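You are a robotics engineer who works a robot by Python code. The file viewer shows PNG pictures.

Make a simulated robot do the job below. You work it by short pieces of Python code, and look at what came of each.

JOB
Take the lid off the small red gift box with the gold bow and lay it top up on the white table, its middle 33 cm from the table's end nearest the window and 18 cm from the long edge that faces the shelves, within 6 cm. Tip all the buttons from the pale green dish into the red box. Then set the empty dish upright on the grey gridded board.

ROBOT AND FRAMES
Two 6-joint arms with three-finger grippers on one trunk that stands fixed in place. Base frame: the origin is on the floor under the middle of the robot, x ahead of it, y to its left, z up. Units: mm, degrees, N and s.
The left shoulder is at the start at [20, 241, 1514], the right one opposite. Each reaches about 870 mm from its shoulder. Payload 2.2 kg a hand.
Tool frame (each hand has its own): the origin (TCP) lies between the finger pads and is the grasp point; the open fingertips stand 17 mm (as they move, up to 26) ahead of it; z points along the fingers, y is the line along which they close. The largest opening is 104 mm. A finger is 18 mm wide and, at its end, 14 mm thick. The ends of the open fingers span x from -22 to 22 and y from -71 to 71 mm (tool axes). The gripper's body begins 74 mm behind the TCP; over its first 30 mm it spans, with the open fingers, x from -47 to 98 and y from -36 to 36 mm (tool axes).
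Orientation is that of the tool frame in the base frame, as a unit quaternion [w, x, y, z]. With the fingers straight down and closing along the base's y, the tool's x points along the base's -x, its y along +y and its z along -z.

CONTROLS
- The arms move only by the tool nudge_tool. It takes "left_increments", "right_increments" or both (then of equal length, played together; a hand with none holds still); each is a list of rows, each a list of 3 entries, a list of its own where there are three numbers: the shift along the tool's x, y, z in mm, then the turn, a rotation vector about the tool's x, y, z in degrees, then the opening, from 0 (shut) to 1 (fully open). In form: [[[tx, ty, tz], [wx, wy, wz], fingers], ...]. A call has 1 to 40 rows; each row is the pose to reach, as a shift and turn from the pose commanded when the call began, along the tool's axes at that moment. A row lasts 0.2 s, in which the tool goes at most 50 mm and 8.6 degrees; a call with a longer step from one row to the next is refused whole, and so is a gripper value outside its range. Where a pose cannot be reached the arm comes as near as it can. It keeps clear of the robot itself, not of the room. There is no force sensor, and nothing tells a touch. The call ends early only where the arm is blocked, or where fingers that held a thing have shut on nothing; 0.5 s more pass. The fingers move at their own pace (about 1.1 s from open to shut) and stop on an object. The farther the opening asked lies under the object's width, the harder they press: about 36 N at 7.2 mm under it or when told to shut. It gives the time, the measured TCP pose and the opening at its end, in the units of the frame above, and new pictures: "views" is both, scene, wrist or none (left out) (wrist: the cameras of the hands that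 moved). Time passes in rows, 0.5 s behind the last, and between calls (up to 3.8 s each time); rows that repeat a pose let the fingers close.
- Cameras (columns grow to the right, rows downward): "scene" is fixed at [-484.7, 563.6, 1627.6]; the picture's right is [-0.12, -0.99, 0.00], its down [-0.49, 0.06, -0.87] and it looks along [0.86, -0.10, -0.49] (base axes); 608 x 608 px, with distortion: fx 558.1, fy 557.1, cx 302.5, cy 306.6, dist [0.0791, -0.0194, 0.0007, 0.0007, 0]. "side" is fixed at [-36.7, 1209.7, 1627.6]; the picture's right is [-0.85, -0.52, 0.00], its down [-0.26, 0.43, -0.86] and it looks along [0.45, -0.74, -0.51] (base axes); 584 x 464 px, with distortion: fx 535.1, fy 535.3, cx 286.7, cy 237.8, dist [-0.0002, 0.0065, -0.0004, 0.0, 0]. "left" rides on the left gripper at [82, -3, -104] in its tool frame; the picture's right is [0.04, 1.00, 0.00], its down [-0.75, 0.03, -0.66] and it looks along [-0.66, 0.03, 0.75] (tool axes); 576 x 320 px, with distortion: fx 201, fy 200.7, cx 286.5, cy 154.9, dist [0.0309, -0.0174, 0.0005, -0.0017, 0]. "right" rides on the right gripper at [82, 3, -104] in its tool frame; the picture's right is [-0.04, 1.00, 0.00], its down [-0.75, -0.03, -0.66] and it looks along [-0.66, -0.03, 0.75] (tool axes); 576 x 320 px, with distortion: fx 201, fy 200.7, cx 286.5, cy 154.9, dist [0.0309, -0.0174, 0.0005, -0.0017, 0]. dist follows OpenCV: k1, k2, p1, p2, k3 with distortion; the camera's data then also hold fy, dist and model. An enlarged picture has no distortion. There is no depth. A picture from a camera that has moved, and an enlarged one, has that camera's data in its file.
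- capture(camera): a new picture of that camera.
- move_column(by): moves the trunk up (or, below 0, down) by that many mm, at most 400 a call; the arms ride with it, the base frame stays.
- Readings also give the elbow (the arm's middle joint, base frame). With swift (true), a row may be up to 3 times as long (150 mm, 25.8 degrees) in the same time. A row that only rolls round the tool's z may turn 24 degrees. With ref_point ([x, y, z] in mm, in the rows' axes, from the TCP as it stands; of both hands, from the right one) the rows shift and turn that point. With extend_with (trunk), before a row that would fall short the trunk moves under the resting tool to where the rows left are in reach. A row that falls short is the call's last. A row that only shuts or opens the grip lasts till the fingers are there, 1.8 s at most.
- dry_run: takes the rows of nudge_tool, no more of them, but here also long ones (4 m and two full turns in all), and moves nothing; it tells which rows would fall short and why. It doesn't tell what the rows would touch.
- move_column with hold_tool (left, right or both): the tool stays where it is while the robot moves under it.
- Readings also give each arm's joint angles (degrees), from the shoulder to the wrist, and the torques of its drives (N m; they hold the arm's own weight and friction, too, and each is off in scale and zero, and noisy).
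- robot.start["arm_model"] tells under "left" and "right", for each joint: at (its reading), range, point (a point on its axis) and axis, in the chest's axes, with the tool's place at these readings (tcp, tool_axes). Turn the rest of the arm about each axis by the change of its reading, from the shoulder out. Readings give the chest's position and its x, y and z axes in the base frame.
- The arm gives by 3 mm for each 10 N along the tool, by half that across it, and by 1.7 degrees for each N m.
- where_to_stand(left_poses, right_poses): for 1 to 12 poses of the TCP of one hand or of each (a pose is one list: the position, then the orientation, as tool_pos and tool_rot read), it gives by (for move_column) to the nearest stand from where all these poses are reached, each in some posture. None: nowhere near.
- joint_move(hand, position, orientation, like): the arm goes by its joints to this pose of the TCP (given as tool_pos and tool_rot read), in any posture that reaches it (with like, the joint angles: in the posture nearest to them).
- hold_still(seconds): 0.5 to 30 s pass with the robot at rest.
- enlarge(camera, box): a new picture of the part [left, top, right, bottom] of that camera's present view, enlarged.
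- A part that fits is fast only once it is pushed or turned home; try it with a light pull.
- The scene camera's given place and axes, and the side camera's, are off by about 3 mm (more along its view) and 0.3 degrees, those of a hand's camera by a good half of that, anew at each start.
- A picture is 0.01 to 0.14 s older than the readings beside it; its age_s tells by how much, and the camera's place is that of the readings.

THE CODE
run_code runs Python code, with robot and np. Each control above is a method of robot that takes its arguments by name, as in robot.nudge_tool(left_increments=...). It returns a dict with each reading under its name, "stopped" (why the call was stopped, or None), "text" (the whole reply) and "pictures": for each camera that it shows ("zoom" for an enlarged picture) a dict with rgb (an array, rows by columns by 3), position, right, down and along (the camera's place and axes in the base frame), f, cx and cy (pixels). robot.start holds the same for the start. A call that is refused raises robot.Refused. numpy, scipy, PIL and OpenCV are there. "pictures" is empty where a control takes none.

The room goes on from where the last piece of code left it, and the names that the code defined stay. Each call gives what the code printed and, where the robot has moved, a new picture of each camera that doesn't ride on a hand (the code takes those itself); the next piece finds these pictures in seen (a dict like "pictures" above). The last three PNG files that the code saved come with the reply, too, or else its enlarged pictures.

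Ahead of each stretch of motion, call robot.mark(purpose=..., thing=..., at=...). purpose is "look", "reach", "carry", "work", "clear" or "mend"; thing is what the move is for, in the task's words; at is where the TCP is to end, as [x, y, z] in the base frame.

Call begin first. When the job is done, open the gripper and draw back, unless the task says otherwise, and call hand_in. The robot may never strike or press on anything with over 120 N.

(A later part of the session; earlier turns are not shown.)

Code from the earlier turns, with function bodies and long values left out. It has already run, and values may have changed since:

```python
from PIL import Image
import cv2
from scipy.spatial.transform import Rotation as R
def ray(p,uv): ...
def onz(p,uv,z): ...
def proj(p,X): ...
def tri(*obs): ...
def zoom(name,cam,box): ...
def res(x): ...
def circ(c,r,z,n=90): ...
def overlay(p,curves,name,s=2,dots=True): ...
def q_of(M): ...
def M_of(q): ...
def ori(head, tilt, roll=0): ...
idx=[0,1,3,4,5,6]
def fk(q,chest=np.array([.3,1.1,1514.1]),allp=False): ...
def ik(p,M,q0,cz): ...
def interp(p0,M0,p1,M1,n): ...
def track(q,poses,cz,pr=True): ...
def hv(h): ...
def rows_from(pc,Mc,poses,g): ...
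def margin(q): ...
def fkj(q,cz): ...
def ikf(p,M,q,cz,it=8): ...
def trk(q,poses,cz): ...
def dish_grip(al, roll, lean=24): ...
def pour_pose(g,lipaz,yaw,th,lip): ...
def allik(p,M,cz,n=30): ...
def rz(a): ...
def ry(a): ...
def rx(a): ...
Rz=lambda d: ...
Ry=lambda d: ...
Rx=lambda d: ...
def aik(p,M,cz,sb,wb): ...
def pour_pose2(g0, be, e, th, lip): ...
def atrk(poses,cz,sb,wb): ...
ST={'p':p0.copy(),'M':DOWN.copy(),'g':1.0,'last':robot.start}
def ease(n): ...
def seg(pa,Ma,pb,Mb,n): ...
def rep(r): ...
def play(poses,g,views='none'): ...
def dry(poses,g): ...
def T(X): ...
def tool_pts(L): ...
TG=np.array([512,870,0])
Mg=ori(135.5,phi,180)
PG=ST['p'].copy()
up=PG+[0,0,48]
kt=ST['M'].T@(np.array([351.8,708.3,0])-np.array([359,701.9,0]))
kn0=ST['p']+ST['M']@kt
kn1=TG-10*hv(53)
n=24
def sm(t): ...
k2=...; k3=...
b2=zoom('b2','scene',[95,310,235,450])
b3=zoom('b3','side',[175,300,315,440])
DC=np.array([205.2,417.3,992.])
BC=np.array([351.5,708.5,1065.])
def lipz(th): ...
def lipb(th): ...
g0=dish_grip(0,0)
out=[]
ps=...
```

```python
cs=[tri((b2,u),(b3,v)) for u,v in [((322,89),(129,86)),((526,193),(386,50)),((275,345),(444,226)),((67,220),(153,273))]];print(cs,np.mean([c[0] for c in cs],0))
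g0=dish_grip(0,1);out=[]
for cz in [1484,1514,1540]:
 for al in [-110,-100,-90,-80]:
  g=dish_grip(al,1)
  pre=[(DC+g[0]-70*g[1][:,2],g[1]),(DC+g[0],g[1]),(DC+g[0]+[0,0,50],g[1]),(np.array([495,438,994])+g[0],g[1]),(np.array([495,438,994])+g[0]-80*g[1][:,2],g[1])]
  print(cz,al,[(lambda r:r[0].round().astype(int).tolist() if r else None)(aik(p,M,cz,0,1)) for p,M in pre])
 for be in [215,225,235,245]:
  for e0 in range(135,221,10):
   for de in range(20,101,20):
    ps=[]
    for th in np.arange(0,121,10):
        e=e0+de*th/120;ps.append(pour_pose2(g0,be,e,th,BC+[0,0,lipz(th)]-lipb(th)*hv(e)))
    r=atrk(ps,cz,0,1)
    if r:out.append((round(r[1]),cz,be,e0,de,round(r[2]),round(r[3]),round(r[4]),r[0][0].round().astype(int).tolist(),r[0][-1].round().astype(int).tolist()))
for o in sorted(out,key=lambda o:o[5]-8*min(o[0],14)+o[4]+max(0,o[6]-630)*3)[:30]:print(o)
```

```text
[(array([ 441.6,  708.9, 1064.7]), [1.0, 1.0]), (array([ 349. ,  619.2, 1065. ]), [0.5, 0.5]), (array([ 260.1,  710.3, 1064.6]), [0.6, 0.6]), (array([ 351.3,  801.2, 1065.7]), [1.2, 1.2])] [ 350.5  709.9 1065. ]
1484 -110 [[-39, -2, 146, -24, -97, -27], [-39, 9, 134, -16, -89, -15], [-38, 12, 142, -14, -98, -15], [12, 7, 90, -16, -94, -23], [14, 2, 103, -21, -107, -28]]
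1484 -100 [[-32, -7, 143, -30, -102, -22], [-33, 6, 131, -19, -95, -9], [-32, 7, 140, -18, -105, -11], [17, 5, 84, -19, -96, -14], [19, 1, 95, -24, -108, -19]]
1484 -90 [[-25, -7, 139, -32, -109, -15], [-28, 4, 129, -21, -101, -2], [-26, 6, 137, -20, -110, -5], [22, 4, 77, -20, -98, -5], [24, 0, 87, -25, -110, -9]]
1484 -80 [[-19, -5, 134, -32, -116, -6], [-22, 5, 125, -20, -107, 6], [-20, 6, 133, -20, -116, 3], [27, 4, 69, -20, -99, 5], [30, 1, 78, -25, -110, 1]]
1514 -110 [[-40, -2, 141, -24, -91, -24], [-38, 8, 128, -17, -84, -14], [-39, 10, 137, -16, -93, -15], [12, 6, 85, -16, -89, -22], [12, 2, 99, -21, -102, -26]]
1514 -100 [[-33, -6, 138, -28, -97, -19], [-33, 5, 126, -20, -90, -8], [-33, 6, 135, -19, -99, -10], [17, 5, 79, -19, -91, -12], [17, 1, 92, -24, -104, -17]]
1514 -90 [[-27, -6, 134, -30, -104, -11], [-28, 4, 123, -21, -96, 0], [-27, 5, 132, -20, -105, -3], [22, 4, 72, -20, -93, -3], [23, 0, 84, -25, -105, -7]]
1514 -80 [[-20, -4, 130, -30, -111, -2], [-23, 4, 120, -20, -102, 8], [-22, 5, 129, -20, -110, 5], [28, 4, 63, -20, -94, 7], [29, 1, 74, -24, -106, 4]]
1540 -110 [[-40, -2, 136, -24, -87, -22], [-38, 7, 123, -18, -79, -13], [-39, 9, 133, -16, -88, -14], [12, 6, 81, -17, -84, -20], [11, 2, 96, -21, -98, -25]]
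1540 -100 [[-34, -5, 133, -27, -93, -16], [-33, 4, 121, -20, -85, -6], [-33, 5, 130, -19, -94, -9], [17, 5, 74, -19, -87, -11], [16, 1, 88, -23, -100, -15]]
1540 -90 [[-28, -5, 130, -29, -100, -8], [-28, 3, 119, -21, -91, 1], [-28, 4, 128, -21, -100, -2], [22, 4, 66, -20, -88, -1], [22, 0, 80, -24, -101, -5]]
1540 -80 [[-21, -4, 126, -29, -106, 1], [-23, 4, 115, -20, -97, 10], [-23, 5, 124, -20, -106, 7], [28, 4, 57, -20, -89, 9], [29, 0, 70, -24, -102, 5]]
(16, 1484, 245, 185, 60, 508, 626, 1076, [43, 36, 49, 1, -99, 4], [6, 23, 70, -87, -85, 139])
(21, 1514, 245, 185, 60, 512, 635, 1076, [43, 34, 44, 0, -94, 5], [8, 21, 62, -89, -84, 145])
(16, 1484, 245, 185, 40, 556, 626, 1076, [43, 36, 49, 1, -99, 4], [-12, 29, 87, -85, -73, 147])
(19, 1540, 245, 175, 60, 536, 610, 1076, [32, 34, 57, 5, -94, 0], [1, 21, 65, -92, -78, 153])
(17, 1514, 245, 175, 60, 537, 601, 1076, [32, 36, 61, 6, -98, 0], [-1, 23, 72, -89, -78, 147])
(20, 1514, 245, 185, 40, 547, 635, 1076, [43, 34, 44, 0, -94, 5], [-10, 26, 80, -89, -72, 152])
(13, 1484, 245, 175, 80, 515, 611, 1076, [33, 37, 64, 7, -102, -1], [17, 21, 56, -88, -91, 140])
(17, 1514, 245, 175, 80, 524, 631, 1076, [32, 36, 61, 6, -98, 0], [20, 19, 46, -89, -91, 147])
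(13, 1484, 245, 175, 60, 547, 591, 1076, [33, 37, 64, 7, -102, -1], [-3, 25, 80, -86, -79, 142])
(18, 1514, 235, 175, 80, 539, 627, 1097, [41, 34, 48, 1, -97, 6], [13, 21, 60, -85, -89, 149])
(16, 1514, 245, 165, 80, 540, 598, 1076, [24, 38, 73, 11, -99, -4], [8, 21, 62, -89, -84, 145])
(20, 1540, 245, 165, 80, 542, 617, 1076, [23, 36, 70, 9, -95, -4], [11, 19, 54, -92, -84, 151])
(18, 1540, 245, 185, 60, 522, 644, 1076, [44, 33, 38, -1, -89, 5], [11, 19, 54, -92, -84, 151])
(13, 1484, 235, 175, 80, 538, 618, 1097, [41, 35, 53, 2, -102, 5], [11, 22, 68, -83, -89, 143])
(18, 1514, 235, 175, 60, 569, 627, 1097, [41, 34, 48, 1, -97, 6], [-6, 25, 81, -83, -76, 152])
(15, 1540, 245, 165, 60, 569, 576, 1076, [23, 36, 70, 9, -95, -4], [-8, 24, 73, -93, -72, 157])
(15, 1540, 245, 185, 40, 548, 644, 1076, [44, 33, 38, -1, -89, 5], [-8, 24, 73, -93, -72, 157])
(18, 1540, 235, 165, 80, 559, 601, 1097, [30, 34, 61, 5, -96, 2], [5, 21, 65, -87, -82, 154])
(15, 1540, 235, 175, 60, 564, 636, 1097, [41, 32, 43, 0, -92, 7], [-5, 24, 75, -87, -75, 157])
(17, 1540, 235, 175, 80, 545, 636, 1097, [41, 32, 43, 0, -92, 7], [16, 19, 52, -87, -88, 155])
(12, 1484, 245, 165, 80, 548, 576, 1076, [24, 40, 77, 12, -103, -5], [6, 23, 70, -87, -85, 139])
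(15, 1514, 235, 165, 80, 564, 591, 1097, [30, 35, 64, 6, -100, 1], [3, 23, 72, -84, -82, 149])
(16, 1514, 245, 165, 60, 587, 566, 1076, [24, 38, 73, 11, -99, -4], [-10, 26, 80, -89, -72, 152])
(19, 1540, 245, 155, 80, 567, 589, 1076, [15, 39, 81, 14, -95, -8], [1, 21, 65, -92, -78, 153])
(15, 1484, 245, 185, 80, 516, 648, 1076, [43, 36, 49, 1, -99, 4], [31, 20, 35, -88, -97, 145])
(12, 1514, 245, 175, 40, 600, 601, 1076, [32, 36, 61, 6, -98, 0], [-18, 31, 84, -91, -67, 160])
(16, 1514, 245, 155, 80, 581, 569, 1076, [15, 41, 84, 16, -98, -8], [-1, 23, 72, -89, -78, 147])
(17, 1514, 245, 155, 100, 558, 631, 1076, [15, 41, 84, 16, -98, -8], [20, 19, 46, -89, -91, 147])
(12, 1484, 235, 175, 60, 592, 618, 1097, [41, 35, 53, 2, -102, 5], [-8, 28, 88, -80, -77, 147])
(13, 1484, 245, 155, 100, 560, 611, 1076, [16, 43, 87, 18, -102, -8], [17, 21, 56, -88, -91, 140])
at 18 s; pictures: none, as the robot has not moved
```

```python
BC=np.array([351,709,1065.])
g=dish_grip(-100,1)
def simj(qa,qb,cz,pr=True):
    P=[fkj(qa+(qb-qa)*t,cz) for t in np.linspace(0,1,11)]
    a,b=P[0][0],P[-1][0];d=(b-a)/np.linalg.norm(b-a)
    dev=max(np.linalg.norm(np.cross(x[0]-a,d)) for x in P)
    if pr:
        for x in P:print('  ',x[0].round(),'z',x[1][:,2].round(2),'wrist',x[3][4].round(),'elbow',x[3][2].round())
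    return round(dev),round(sum(np.linalg.norm(P[i+1][0]-P[i][0]) for i in range(10)))
pa=ST['p']-70*ST['M'][:,2]-30*hv(55)+[0,0,330]
qa=aik(pa,ST['M'],1514,1,1)[0];print(pa,qa.round())
for pb in [DC+g[0]-70*g[1][:,2],DC+g[0]+[0,0,80]]:
    qb=aik(pb,g[1],1514,0,1)[0];print(pb,qb.round());print(simj(qa,qb,1514))
```

```text
[ 465.35950238  795.82132847 1419.20693976] [ -31.  121.   60.  108.  -51. -136.]
[ 186.97637598  313.94869242 1065.99718207] [-33.  -6. 138. -28. -97. -19.]
   [ 465.  796. 1420.] z [ 0.27  0.47 -0.84] wrist [ 408.  695. 1598.] elbow [ 137.  536. 1649.]
   [ 385.  795. 1291.] z [ 0.09  0.41 -0.91] wrist [ 367.  709. 1484.] elbow [ 102.  568. 1590.]
   [ 313.  765. 1180.] z [-0.05  0.34 -0.94] wrist [ 324.  692. 1379.] elbow [  64.  583. 1526.]
   [ 255.  712. 1091.] z [-0.14  0.29 -0.95] wrist [ 284.  649. 1291.] elbow [  24.  582. 1462.]
   [ 214.  644. 1023.] z [-0.17  0.26 -0.95] wrist [ 250.  588. 1224.] elbow [ -15.  565. 1399.]
   [191. 569. 978.] z [-0.15  0.25 -0.96] wrist [ 222.  516. 1181.] elbow [ -52.  532. 1342.]
   [183. 494. 957.] z [-0.09  0.25 -0.96] wrist [ 203.  441. 1162.] elbow [ -84.  484. 1292.]
   [186. 426. 959.] z [-0.02  0.26 -0.96] wrist [ 190.  370. 1164.] elbow [-110.  425. 1253.]
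   [193. 372. 982.] z [ 0.05  0.3  -0.95] wrist [ 182.  309. 1184.] elbow [-130.  357. 1226.]
   [ 196.  335. 1020.] z [ 0.09  0.34 -0.93] wrist [ 177.  262. 1218.] elbow [-140.  284. 1212.]
   [ 187.  314. 1066.] z [ 0.07  0.4  -0.91] wrist [ 172.  229. 1260.] elbow [-142.  208. 1211.]
(243, 911)
[ 191.92041136  341.98771039 1082.04900003] [ -32.    7.  140.  -18. -105.  -11.]
   [ 465.  796. 1420.] z [ 0.27  0.47 -0.84] wrist [ 408.  695. 1598.] elbow [ 137.  536. 1649.]
   [ 390.  791. 1300.] z [ 0.08  0.41 -0.91] wrist [ 372.  704. 1493.] elbow [ 106.  565. 1596.]
   [ 323.  761. 1199.] z [-0.06  0.35 -0.94] wrist [ 336.  687. 1398.] elbow [  72.  581. 1540.]
   [ 268.  713. 1118.] z [-0.16  0.3  -0.94] wrist [ 301.  649. 1317.] elbow [  36.  584. 1482.]
   [ 228.  654. 1056.] z [-0.2   0.28 -0.94] wrist [ 270.  594. 1255.] elbow [   2.  574. 1424.]
   [ 204.  588. 1014.] z [-0.19  0.28 -0.94] wrist [ 245.  529. 1214.] elbow [ -32.  550. 1370.]
   [194. 521. 993.] z [-0.14  0.29 -0.95] wrist [ 225.  461. 1194.] elbow [ -62.  515. 1321.]
   [194. 459. 991.] z [-0.07  0.3  -0.95] wrist [ 209.  395. 1193.] elbow [ -88.  469. 1278.]
   [ 198.  407. 1009.] z [ 0.    0.33 -0.95] wrist [ 198.  338. 1209.] elbow [-109.  413. 1245.]
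   [ 199.  368. 1041.] z [ 0.06  0.36 -0.93] wrist [ 188.  291. 1239.] elbow [-124.  352. 1221.]
   [ 192.  342. 1082.] z [ 0.07  0.4  -0.91] wrist [ 177.  257. 1276.] elbow [-133.  285. 1208.]
(219, 840)
at 18 s; pictures: none, as the robot has not moved
```

```python
pb=DC+g[0]-55*g[1][:,2]+[0,0,5];Mb=g[1];Ma=ST['M']
rv=R.from_matrix(Mb@Ma.T).as_rotvec();print(np.degrees(rv))
out=[]
for back in [30,100]:
  pa=ST['p']-70*ST['M'][:,2]-back*hv(55)+[0,0,330+(back-30)*.7]
  qa=aik(pa,Ma,1514,1,1)[0]
  for f in [.2,.4,.6,.8]:
    Mm=R.from_rotvec(rv*f).as_matrix()@Ma
    for x in range(220,461,40):
      for y in range(520,801,40):
        for z in [1200,1240,1280]:
            pm=np.array([x,y,z],float);r=aik(pm,Mm,1514,0,1)
            if r is None or margin(r[0])<8 or r[0][1]>76:continue
            r2=atrk([(pm,Mm)]+interp(pm,Mm,pb,Mb,12),1514,0,1)
            if r2 is None:continue
            P=np.array([fkj(qa+(r[0]-qa)*t,1514)[0] for t in np.linspace(0,1,9)])
            L=np.linalg.norm(np.diff(P,axis=0),axis=1).sum()+np.linalg.norm(pm-pb)+back*1.2
            out.append((round(L),round(r2[1]),back,f,pm.tolist(),r[0].round().tolist(),round(P[:,2].min()),round(r2[2]+np.abs(qa-r[0]).sum())))
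for o in sorted(out,key=lambda o:o[0]+o[7]-20*min(o[1],10))[:25]:print(o)
```

```text
[-22.29698852 -39.83439766  97.90825538]
(802, 6, 100, 0.4, [380.0, 600.0, 1200.0], [-9.0, 72.0, 109.0, 39.0, -88.0, -56.0], 1200, 470)
(798, 5, 100, 0.2, [380.0, 560.0, 1200.0], [-8.0, 68.0, 116.0, 34.0, -92.0, -75.0], 1200, 472)
(804, 6, 100, 0.6, [380.0, 600.0, 1200.0], [-4.0, 68.0, 107.0, 38.0, -93.0, -38.0], 1200, 487)
(814, 7, 100, 0.6, [380.0, 640.0, 1200.0], [-7.0, 74.0, 102.0, 43.0, -85.0, -40.0], 1200, 505)
(840, 7, 100, 0.2, [420.0, 640.0, 1200.0], [2.0, 64.0, 98.0, 33.0, -85.0, -90.0], 1200, 480)
(857, 8, 100, 0.2, [420.0, 680.0, 1200.0], [2.0, 66.0, 92.0, 36.0, -80.0, -94.0], 1200, 486)
(801, 4, 100, 0.4, [380.0, 560.0, 1200.0], [-4.0, 63.0, 114.0, 32.0, -97.0, -58.0], 1200, 473)
(833, 6, 100, 0.2, [420.0, 600.0, 1200.0], [3.0, 59.0, 104.0, 29.0, -92.0, -89.0], 1200, 483)
(844, 7, 100, 0.4, [420.0, 640.0, 1200.0], [6.0, 60.0, 96.0, 31.0, -91.0, -72.0], 1200, 493)
(781, 3, 100, 0.4, [340.0, 520.0, 1200.0], [-14.0, 70.0, 125.0, 35.0, -97.0, -44.0], 1200, 477)
(805, 6, 100, 0.8, [380.0, 600.0, 1200.0], [-2.0, 67.0, 105.0, 40.0, -95.0, -20.0], 1200, 518)
(816, 5, 100, 0.2, [420.0, 640.0, 1240.0], [3.0, 69.0, 101.0, 38.0, -88.0, -89.0], 1240, 492)
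(861, 8, 100, 0.4, [420.0, 680.0, 1200.0], [6.0, 63.0, 90.0, 33.0, -85.0, -76.0], 1200, 508)
(803, 4, 100, 0.6, [380.0, 560.0, 1200.0], [-1.0, 60.0, 112.0, 32.0, -101.0, -39.0], 1200, 486)
(815, 7, 100, 0.8, [380.0, 640.0, 1200.0], [-4.0, 71.0, 100.0, 44.0, -88.0, -22.0], 1200, 536)
(767, 6, 30, 0.4, [380.0, 600.0, 1200.0], [-9.0, 72.0, 109.0, 39.0, -88.0, -56.0], 1198, 571)
(807, 3, 100, 0.2, [380.0, 520.0, 1200.0], [-3.0, 56.0, 120.0, 25.0, -102.0, -80.0], 1200, 477)
(782, 2, 100, 0.6, [340.0, 520.0, 1200.0], [-10.0, 67.0, 124.0, 36.0, -101.0, -27.0], 1200, 482)
(830, 6, 100, 0.2, [420.0, 680.0, 1240.0], [2.0, 72.0, 94.0, 42.0, -82.0, -92.0], 1240, 515)
(884, 8, 100, 0.2, [420.0, 720.0, 1200.0], [4.0, 67.0, 84.0, 38.0, -76.0, -100.0], 1200, 505)
(837, 5, 100, 0.4, [420.0, 600.0, 1200.0], [6.0, 56.0, 102.0, 26.0, -96.0, -70.0], 1200, 492)
(821, 5, 100, 0.4, [420.0, 640.0, 1240.0], [7.0, 65.0, 99.0, 35.0, -94.0, -71.0], 1240, 510)
(765, 7, 30, 0.6, [380.0, 640.0, 1200.0], [-7.0, 74.0, 102.0, 43.0, -85.0, -40.0], 1200, 609)
(803, 4, 100, 0.8, [380.0, 560.0, 1200.0], [1.0, 60.0, 111.0, 34.0, -103.0, -19.0], 1200, 514)
(866, 8, 100, 0.6, [420.0, 680.0, 1200.0], [10.0, 61.0, 87.0, 32.0, -89.0, -58.0], 1200, 538)
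at 18 s; pictures: none, as the robot has not moved
```

```python
M=ST['M'];p=ST['p'].copy();pe=p-90*M[:,2]-25*hv(55)
ps=[(p+[0,0,-.8],M),(p+[0,0,-.8],M)]+[(p-90*M[:,2]*t-25*hv(55)*t*t,M) for t in ease(6)]
if dry(ps,.32):
    robot.mark(purpose='clear',thing='lid of the red gift box',at=pe.round().tolist())
    r=play(ps,.32,'wrist');L2P=r['pictures']['left']
    Image.fromarray(L2P['rgb']).resize((1152,640),Image.LANCZOS).save('l1.png')
```

```text
every row is in reach
t 20.0 stopped None pos [ 463.5  791.3 1105.8] err [ 0.7  0.8 -0.2] [-0.01 -0.31 -0.04] w 33.5 q [-17.1, 116.7, 0.0, 65.4, 98.6, -56.3, -132.8] tq [9.46, 17.54, -0.53, -7.65, -0.28, 0.94, 0.0] chest [18.8, -0.9, 1183.5]
at 20 s; pictures: scene, side, l1.png
```

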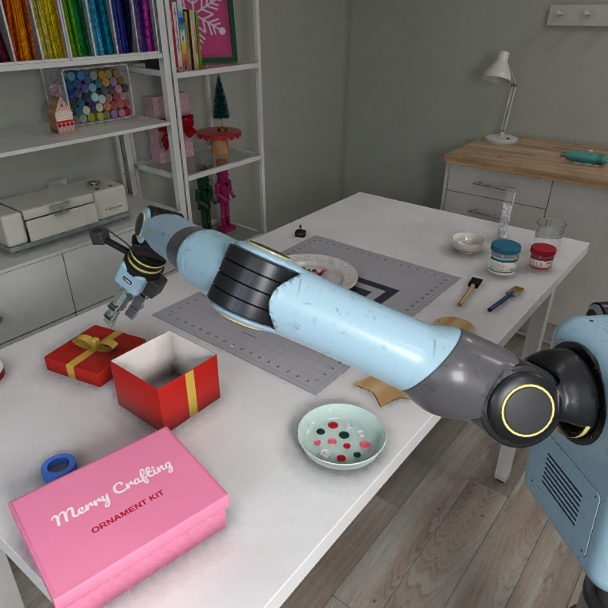

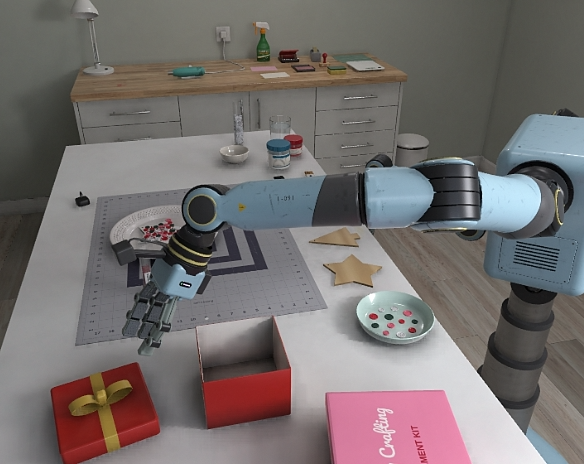

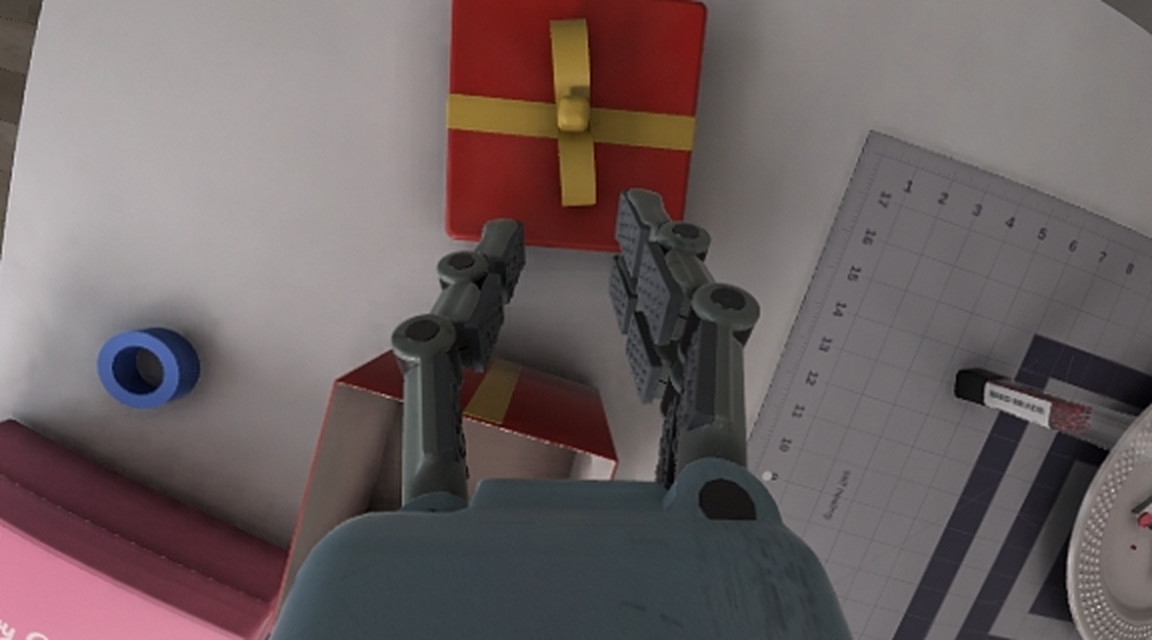

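```python
X,e=tri((seen['scene'],(94,339)),(seen['side'],(100,396)),(L2P,(286,56)));print('lid knot',X,e,'from shelf edge',1157-(X[0]+X[1])/2**.5,'from end',583-(X[1]-X[0])/2**.5)
pm=np.array([390,610,1200.]);Mm=R.from_rotvec(rv*.5).as_matrix()@Ma
qm=aik(pm,Mm,1514,0,1)[0];print(qm)
robot.mark(purpose='reach',thing='pale green dish',at=pm.tolist())
r=robot.move_column(by=330);ST['p']=ST['p']+[0,0,330];rep(r);print(r['chest axes'])
qa=np.array(r['left_joint angles'])[idx];print(simj(qa,qm,1514))
```

```text
lid knot [ 502.4  865.4 1016.6] [1.8, 0.7, 1.7] from shelf edge 189.81934469304042 from end 326.3202384292833
[ -2.65695657  66.54254636 105.30436753  36.10779913 -91.57051319
 -51.63857076]
t 24.4 stopped None pos [ 461.8  791.  1435.8] err [-1.   0.5 -0.2] [-0.01 -0.31 -0.04] w 33.5 q [-27.3, 120.6, 0.0, 61.5, 105.8, -53.4, -134.8] tq [10.89, 16.12, -0.6, -8.46, -0.29, 0.96, -0.02] chest [0.8, 0.7, 1512.6]
[[1.0, 0.0, -0.0007], [0.0, 1.0, -0.0002], [0.0007, 0.0002, 1.0]]
   [ 462.  790. 1437.] z [ 0.28  0.47 -0.84] wrist [ 403.  690. 1615.] elbow [ 127.  537. 1655.]
   [ 431.  789. 1393.] z [ 0.2   0.45 -0.87] wrist [ 388.  694. 1578.] elbow [ 109.  552. 1634.]
   [ 405.  782. 1353.] z [ 0.14  0.42 -0.9 ] wrist [ 376.  692. 1543.] elbow [  93.  565. 1610.]
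   [ 385.  770. 1316.] z [ 0.08  0.41 -0.91] wrist [ 367.  684. 1509.] elbow [  78.  574. 1584.]
   [ 371.  754. 1284.] z [ 0.05  0.4  -0.92] wrist [ 361.  670. 1478.] elbow [  65.  581. 1556.]
   [ 363.  735. 1256.] z [ 0.03  0.4  -0.92] wrist [ 357.  651. 1450.] elbow [  55.  584. 1527.]
   [ 360.  714. 1233.] z [ 0.02  0.41 -0.91] wrist [ 355.  627. 1427.] elbow [  48.  585. 1496.]
   [ 363.  690. 1216.] z [ 0.03  0.42 -0.91] wrist [ 355.  600. 1408.] elbow [  43.  582. 1466.]
   [ 369.  664. 1205.] z [ 0.06  0.44 -0.9 ] wrist [ 356.  571. 1395.] elbow [  41.  577. 1435.]
   [ 379.  637. 1199.] z [ 0.1   0.46 -0.88] wrist [ 358.  539. 1386.] elbow [  41.  568. 1405.]
   [ 390.  610. 1200.] z [ 0.15  0.49 -0.86] wrist [ 359.  507. 1383.] elbow [  44.  556. 1376.]
(86, 367)
at 24 s; pictures: scene, side
```

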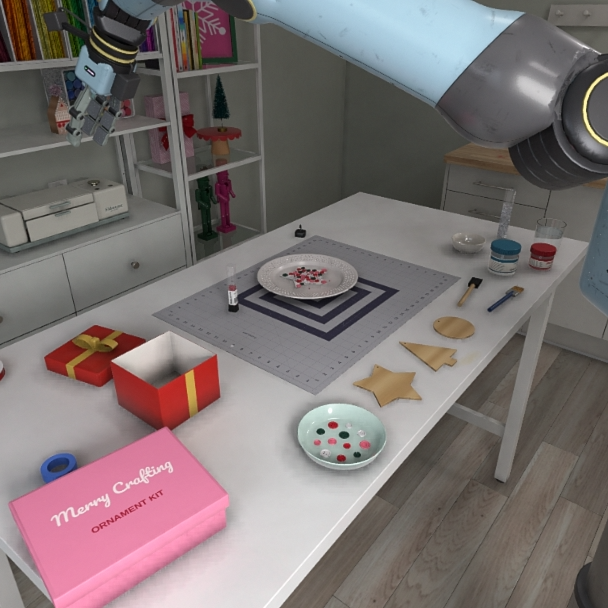

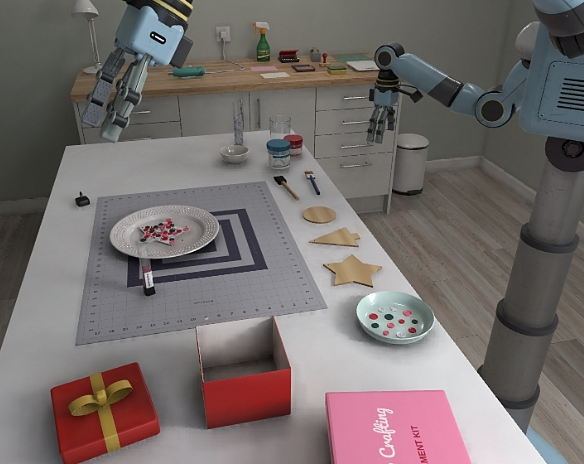

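```python
like=[qm[0],qm[1],0,*qm[2:]]
r=robot.joint_move(hand='left',position=pm.tolist(),orientation=q_of(Mm),like=[float(x) for x in like])
ST['p'],ST['M']=pm.copy(),Mm.copy();rep(r)
L3P=robot.capture(camera='left')['pictures']['left'];Image.fromarray(L3P['rgb']).resize((1152,640),Image.LANCZOS).save('l1.png')
def pourp(th,be=235,e0=175,de=70):
    e=e0+de*th/120;return pour_pose2(g0,be,e,th,BC+[0,0,lipz(th)]-lipb(th)*hv(e))
ps=[(pb,Mb),(DC+g[0],g[1]),(DC+g[0]+[0,0,45],g[1])]+[pourp(th) for th in [0,30,60,90,120]]
dry(ps,.2)
r2=atrk([(pm,Mm)]+interp(pm,Mm,pb,Mb,12),1513,0,1);print(r2[0].round())
```

```text
t 26.9 stopped None pos [ 390.4  611.2 1199. ] err [ 0.4  1.2 -1. ] [-0.14  0.26  0.01] w 33.5 q [-2.4, 66.2, 0.0, 105.0, 35.9, -91.8, -52.2] tq [7.4, 14.53, -0.45, 4.06, -0.55, 0.33, -0.02] chest [0.8, 0.7, 1513.0]
left hand would fall short: row 8 (row 8: the arm can't take that pose from this posture; short by 38.0 mm and 280.0 degrees; another posture of the arm reaches the last pose; with extend_with the robot looks for a place from which the rows are in reach)
[[  -3.   67.  105.   36.  -92.  -52.]
 [  -7.   67.  110.   36.  -92.  -42.]
 [ -10.   67.  115.   35.  -94.  -34.]
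 [ -13.   64.  119.   33.  -96.  -26.]
 [ -15.   61.  123.   29.  -99.  -21.]
 [ -16.   55.  126.   25. -102.  -17.]
 [ -18.   49.  129.   19. -105.  -14.]
 [ -20.   42.  131.   13. -108.  -13.]
 [ -22.   34.  133.    5. -109.  -13.]
 [ -24.   25.  135.   -3. -109.  -14.]
 [ -27.   16.  136.  -11. -107.  -15.]
 [ -30.    7.  136.  -19. -103.  -16.]
 [ -33.   -3.  136.  -26.  -97.  -16.]]
at 27 s; pictures: scene, side, l1.png
```

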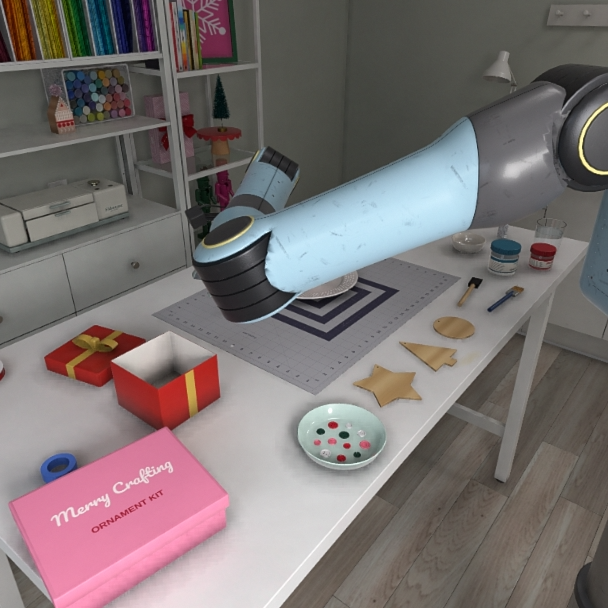

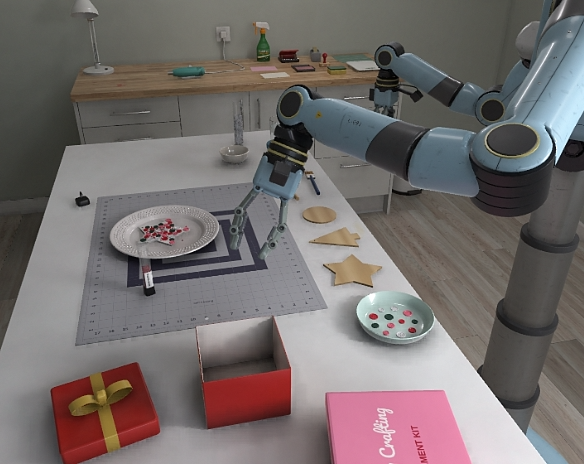

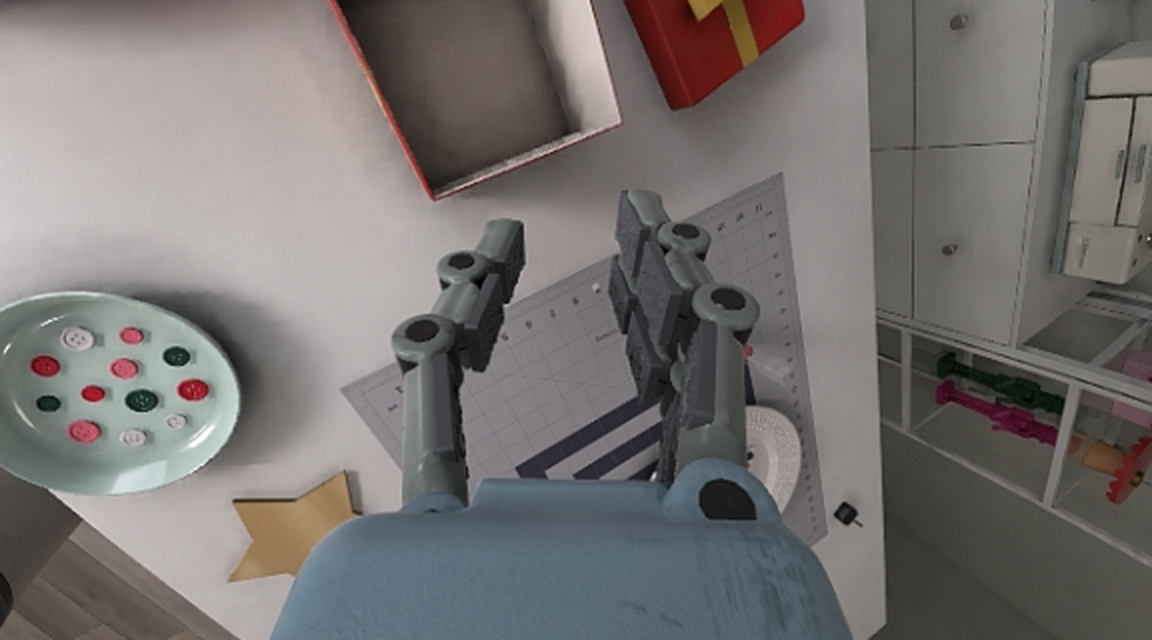

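```python
def rows_from(pc,Mc,poses,g):
    gs=g if hasattr(g,'__len__') else [g]*len(poses);rows=[];prev=np.zeros(3)
    for (p,M),gg in zip(poses,gs):
        w=np.degrees(R.from_matrix(Mc.T@M).as_rotvec());n=np.linalg.norm(w)
        if n>1:
            w2=w/n*(n-360)
            if np.linalg.norm(w2-prev)<np.linalg.norm(w-prev):w=w2
        prev=w;rows.append([(Mc.T@(p-pc)).round(2).tolist(),w.round(3).tolist(),float(gg)])
    return rows
if dry(ps,.2):
    pb=DC+g[0]-45*g[1][:,2]
    n=14;ps=seg(ST['p'],ST['M'],pb,Mb,n);gs=.32+(.21-.32)*ease(n)
    robot.mark(purpose='reach',thing='pale green dish',at=pb.round().tolist())
    r=play(ps,gs,'wrist');L4P=r['pictures']['left']
    k1=zoom('k1','left',[200,30,500,230]);k2=zoom('k2','scene',[285,355,430,490]);k3=zoom('k3','side',[345,235,470,360])
```

```text
every row is in reach
t 30.1 stopped None pos [ 189.2  324.6 1042.6] err [ 0.5  0.6 -0.6] [-0.    0.03 -0.09] w 22.3 q [-33.4, -0.9, 0.0, 133.5, -24.5, -95.0, -14.0] tq [-0.46, -0.02, -0.53, 10.93, -0.46, 0.37, -0.03] chest [0.7, 0.3, 1513.0]
k1 (320, 576, 3) {'position': array([ 100.4,  292.5, 1135.2]), 'right': array([0.1209, 0.9052, 0.4073]), 'down': array([ 0.7014, -0.3682,  0.6103]), 'along': array([ 0.7025,  0.2119, -0.6794]), 'f': 322.2, 'cx': 185.7, 'cy': 200.1, 'age_s': 0.017}
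k2 (608, 608, 3) {'position': array([-484.7,  563.6, 1627.6]), 'right': array([-0.1158, -0.9933,  0.    ]), 'down': array([-0.4897,  0.0571, -0.87  ]), 'along': array([ 0.8641, -0.1007, -0.4931]), 'f': 2351.4, 'cx': 73.4, 'cy': -181.3, 'age_s': 0.04}
k3 (462, 584, 3) {'position': array([ -36.7, 1209.7, 1627.6]), 'right': array([-0.8538, -0.5206,  0.    ]), 'down': array([-0.2629,  0.4312, -0.8631]), 'along': array([ 0.4493, -0.7369, -0.505 ]), 'f': 1978.1, 'cx': -154.5, 'cy': 10.3, 'age_s': 0.021}
at 30 s; pictures: scene, side, k1.png, k2.png, k3.png
```

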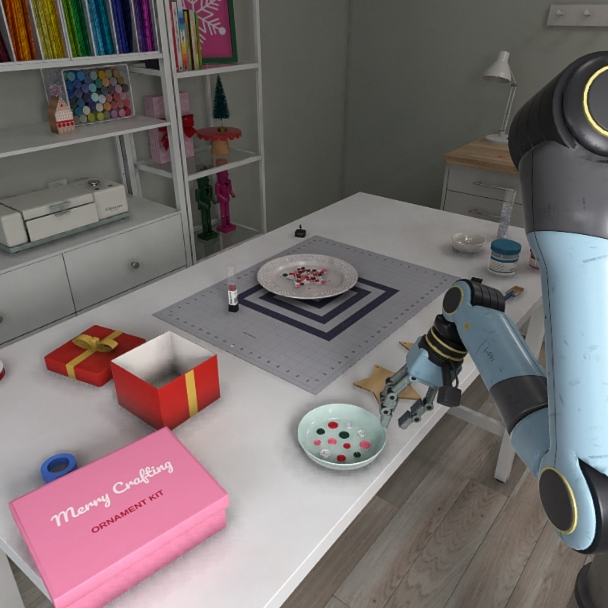

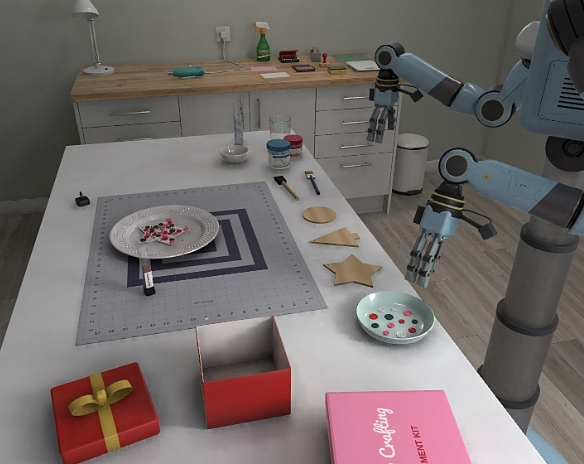

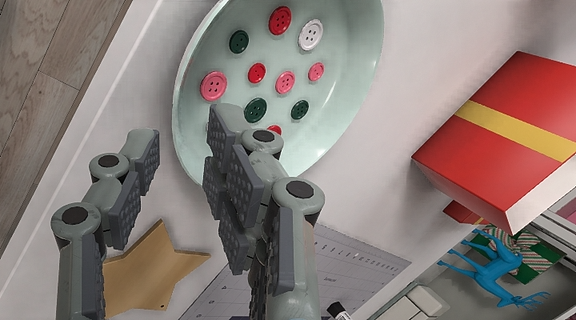

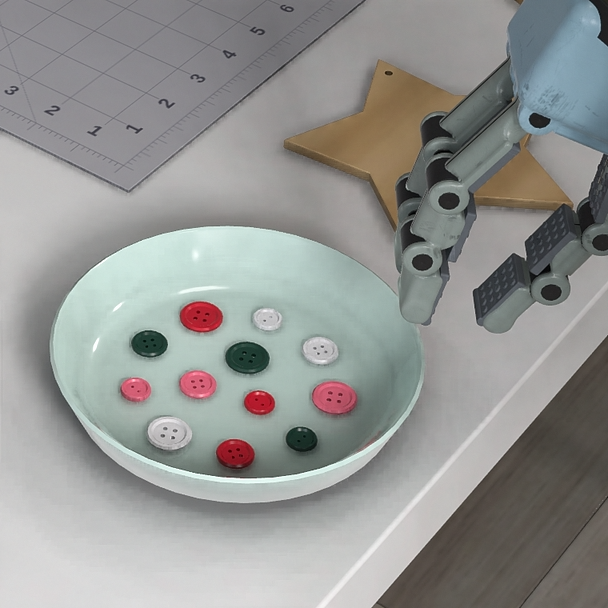

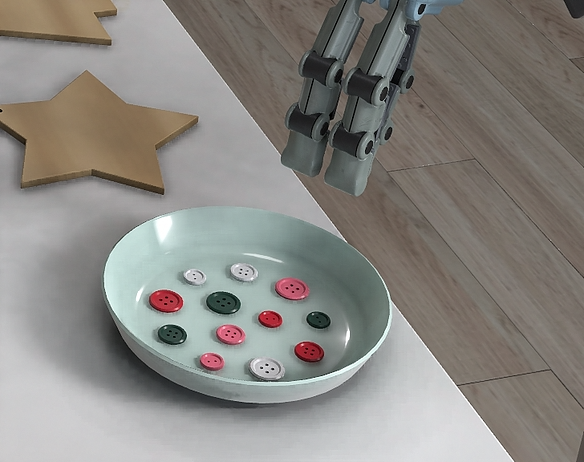

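```python
pc=np.array(ST['last']['left_tool_pos']);Mc=M_of(ST['last']['left_tool_rot'])
for nm,obs in [('f joint',[(k1,(263,135)),(k2,(422,262)),(k3,(372,149))]),('t joint',[(k1,(108,161)),(k2,(551,292)),(k3,(388,134))]),('f joint2',[(k1,(299,189)),(k2,(450,200)),(k3,(384,95))]),
  ('pink',[(k1,(214,86)),(k2,(334,396)),(k3,(292,287))]),('red',[(k1,(280,20)),(k2,(235,452)),(k3,(309,350))]),('white',[(k1,(312,35)),(k2,(169,432)),(k3,(267,368))]),('pinks',[(k1,(317,72)),(k2,(135,388)),(k3,(211,360))]),('star',[(k1,(211,256)),(k2,(284,142)),(k3,(163,191))])]:
    X,e=tri(*obs);X2,e2=tri(*obs[1:]);print(nm,X,e,T(X),'|',X2,e2,T(X2))
kz=zoom('kz','left',[235,20,365,160])
cs=[circ((205.2,418),73,992),circ((205.2,418),55,971.5),circ((205.2,418),65,975)]
overlay(kz,cs,'o1.png',3);overlay(k1,cs,'o2.png',2)
```

```text
f joint [ 170.9  354.1 1053.8] [2.9, 3.7, 1.7] [23.2 28.2  0.3] | [ 168.5  358.3 1058.3] [0.3, 0.3] [26.3 33.4 -2.3]
t joint [ 175.5  300.3 1030.5] [3.8, 4.2, 0.9] [  9.2 -29.    0.4] | [ 174.   305.3 1034.6] [0.1, 0.1] [ 11.6 -23.   -1.5]
f joint2 [ 170.9  346.7 1082.7] [2.2, 2.7, 1.5] [ 21.9  33.3 -29.1] | [ 169.   349.9 1086.2] [0.3, 0.3] [ 24.3  37.2 -31.1]
pink [193.5 377.3 969.4] [4.0, 3.8, 1.8] [ 5.  18.3 88.3] | [192.3 381.2 974. ] [0.7, 0.7] [ 6.8 23.5 85.6]
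red [167.5 421.9 969.6] [4.2, 3.7, 2.0] [ 38.4  54.4 104.1] | [167.  425.2 974. ] [0.7, 0.7] [ 39.4  59.  101.4]
white [181.1 446.1 969.9] [3.4, 3.0, 1.6] [ 29.2  78.4 114.5] | [180.4 448.8 973.7] [0.5, 0.5] [ 30.4  82.3 112.1]
pinks [207.3 455.5 969.7] [3.4, 3.1, 2.1] [  5.1  91.  120.3] | [206.2 458.3 973.8] [0.9, 0.9] [  6.6  95.  117.6]
star [ 291.8  363.5 1005.7] [20.1, 22.7, 19.3] [-94.2  36.4  56.5] | [ 268.9  392.3 1027.9] [10.7, 10.7] [-66.6  67.7  46.2]
kz (320, 576, 3) {'position': array([ 100.4,  292.5, 1135.2]), 'right': array([0.1209, 0.9052, 0.4073]), 'down': array([ 0.7014, -0.3682,  0.6103]), 'along': array([ 0.7025,  0.2119, -0.6794]), 'f': 462.7, 'cx': 256.9, 'cy': 308.1, 'age_s': 0.017}
at 30 s; pictures: kz.png, o1.png, o2.png
```

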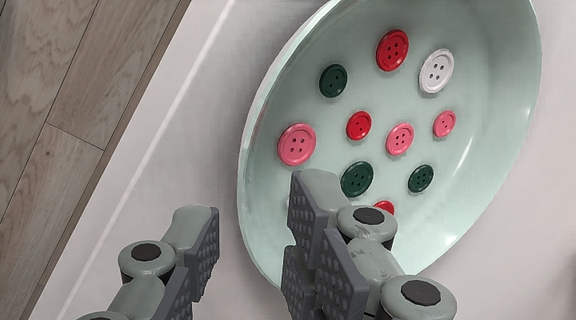

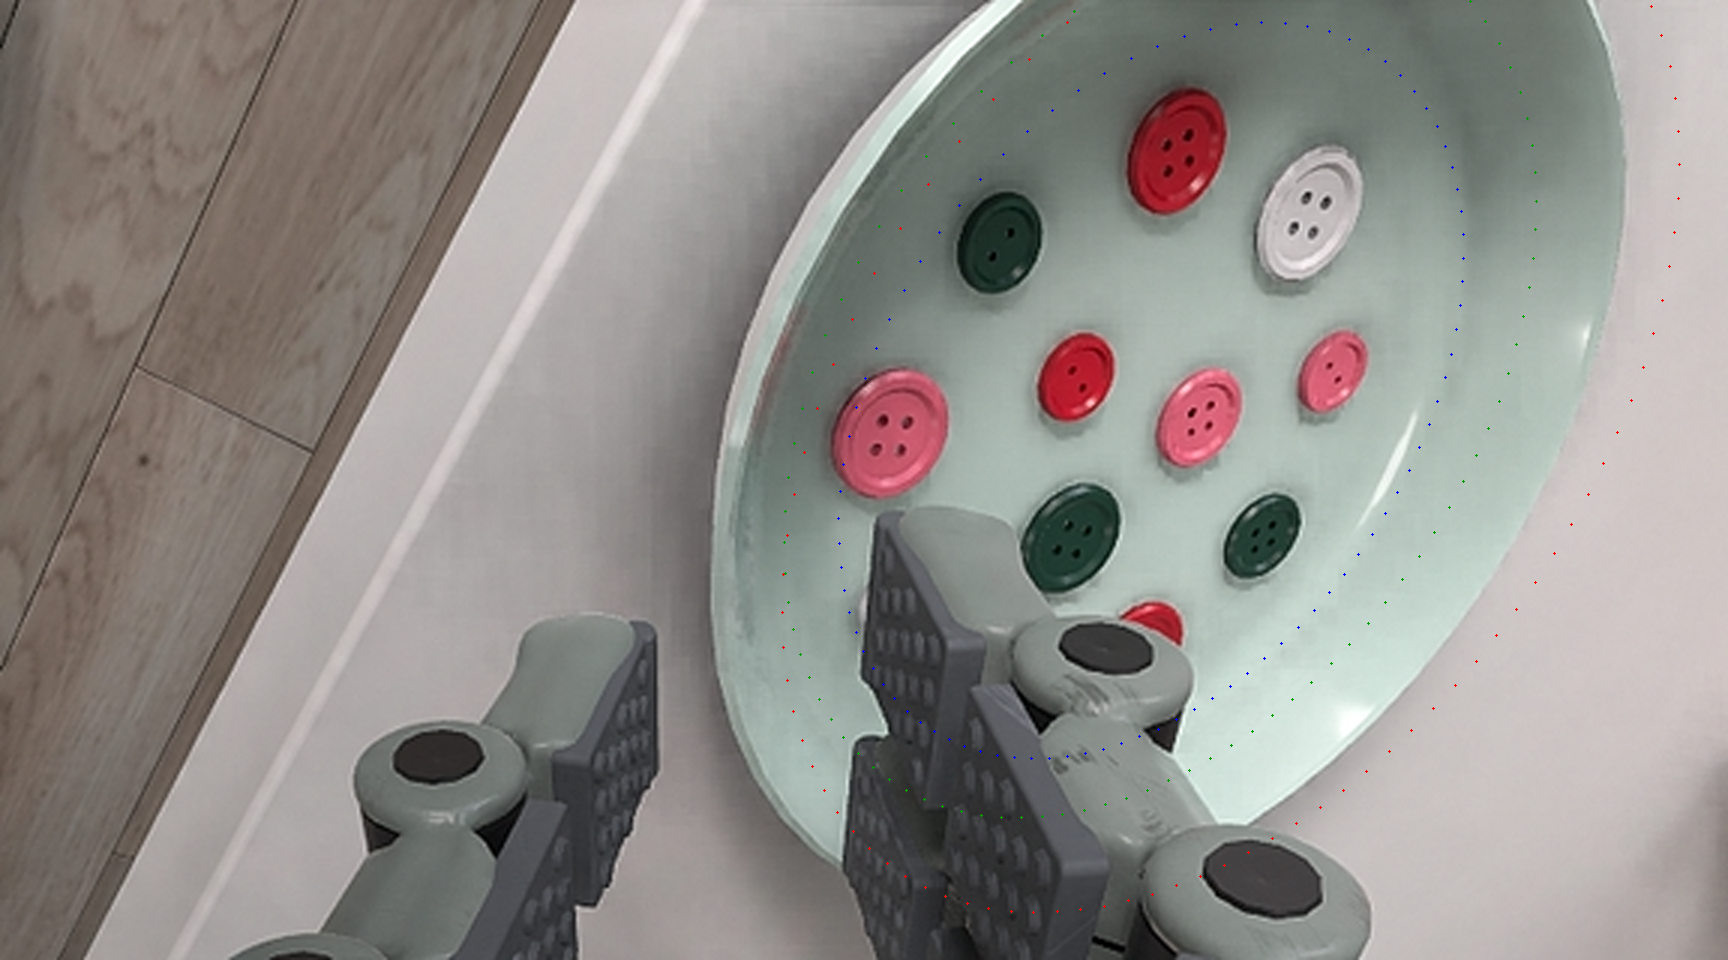

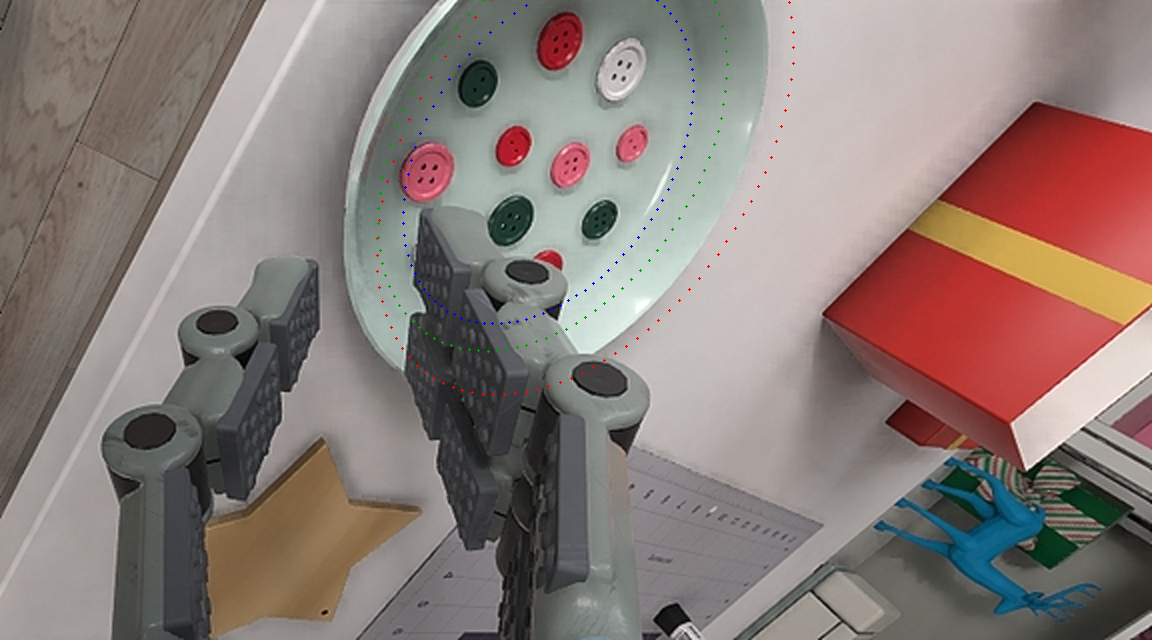

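```python
f2=zoom('f2','scene',[370,360,450,440])
f1=zoom('f1','left',[215,80,385,190])
# side-on rectified views of the fingers in the tool's y-z plane
def rect(p,x,off=np.zeros(3),s=10):
    ys,zs=np.meshgrid(np.arange(-50,50,1/s),np.arange(-45,35,1/s))
    X=pc+(np.c_[np.full(ys.size,x),ys.ravel(),zs.ravel()]+off)@Mc.T
    c=(X-p['position'])@np.array([p['right'],p['down'],p['along']]).T
    u=(p['f']*c[:,0]/c[:,2]+p['cx']).reshape(ys.shape).astype('f');v=(p['f']*c[:,1]/c[:,2]+p['cy']).reshape(ys.shape).astype('f')
    return cv2.remap(p['rgb'],u,v,cv2.INTER_CUBIC)
def both(p,off):
    im=np.concatenate([rect(p,9,off)[:,:500],rect(p,22,off)[:,500:]],1).copy()
    for i in range(0,1000,100):cv2.line(im,(i,0),(i,800),(255,255,0),1)
    for j in range(50,800,100):cv2.line(im,(0,j),(1000,j),(255,0,0) if j==450 else (255,255,0),1)
    return im
Image.fromarray(both(f2,np.array([0,5.2,.5]))).save('o1.png');Image.fromarray(both(f1,np.array([0,-3,0]))).save('o2.png');Image.fromarray(f2['rgb']).save('f2.png')
```

```text
f2 (608, 608, 3) {'position': array([-484.7,  563.6, 1627.6]), 'right': array([-0.1158, -0.9933,  0.    ]), 'down': array([-0.4897,  0.0571, -0.87  ]), 'along': array([ 0.8641, -0.1007, -0.4931]), 'f': 4260.2, 'cx': -511.2, 'cy': -405.9, 'age_s': 0.04}
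f1 (320, 576, 3) {'position': array([ 100.4,  292.5, 1135.2]), 'right': array([0.1209, 0.9052, 0.4073]), 'down': array([ 0.7014, -0.3682,  0.6103]), 'along': array([ 0.7025,  0.2119, -0.6794]), 'f': 585.4, 'cx': 248.5, 'cy': 217.7, 'age_s': 0.017}
at 30 s; pictures: o1.png, o2.png, f2.png
```

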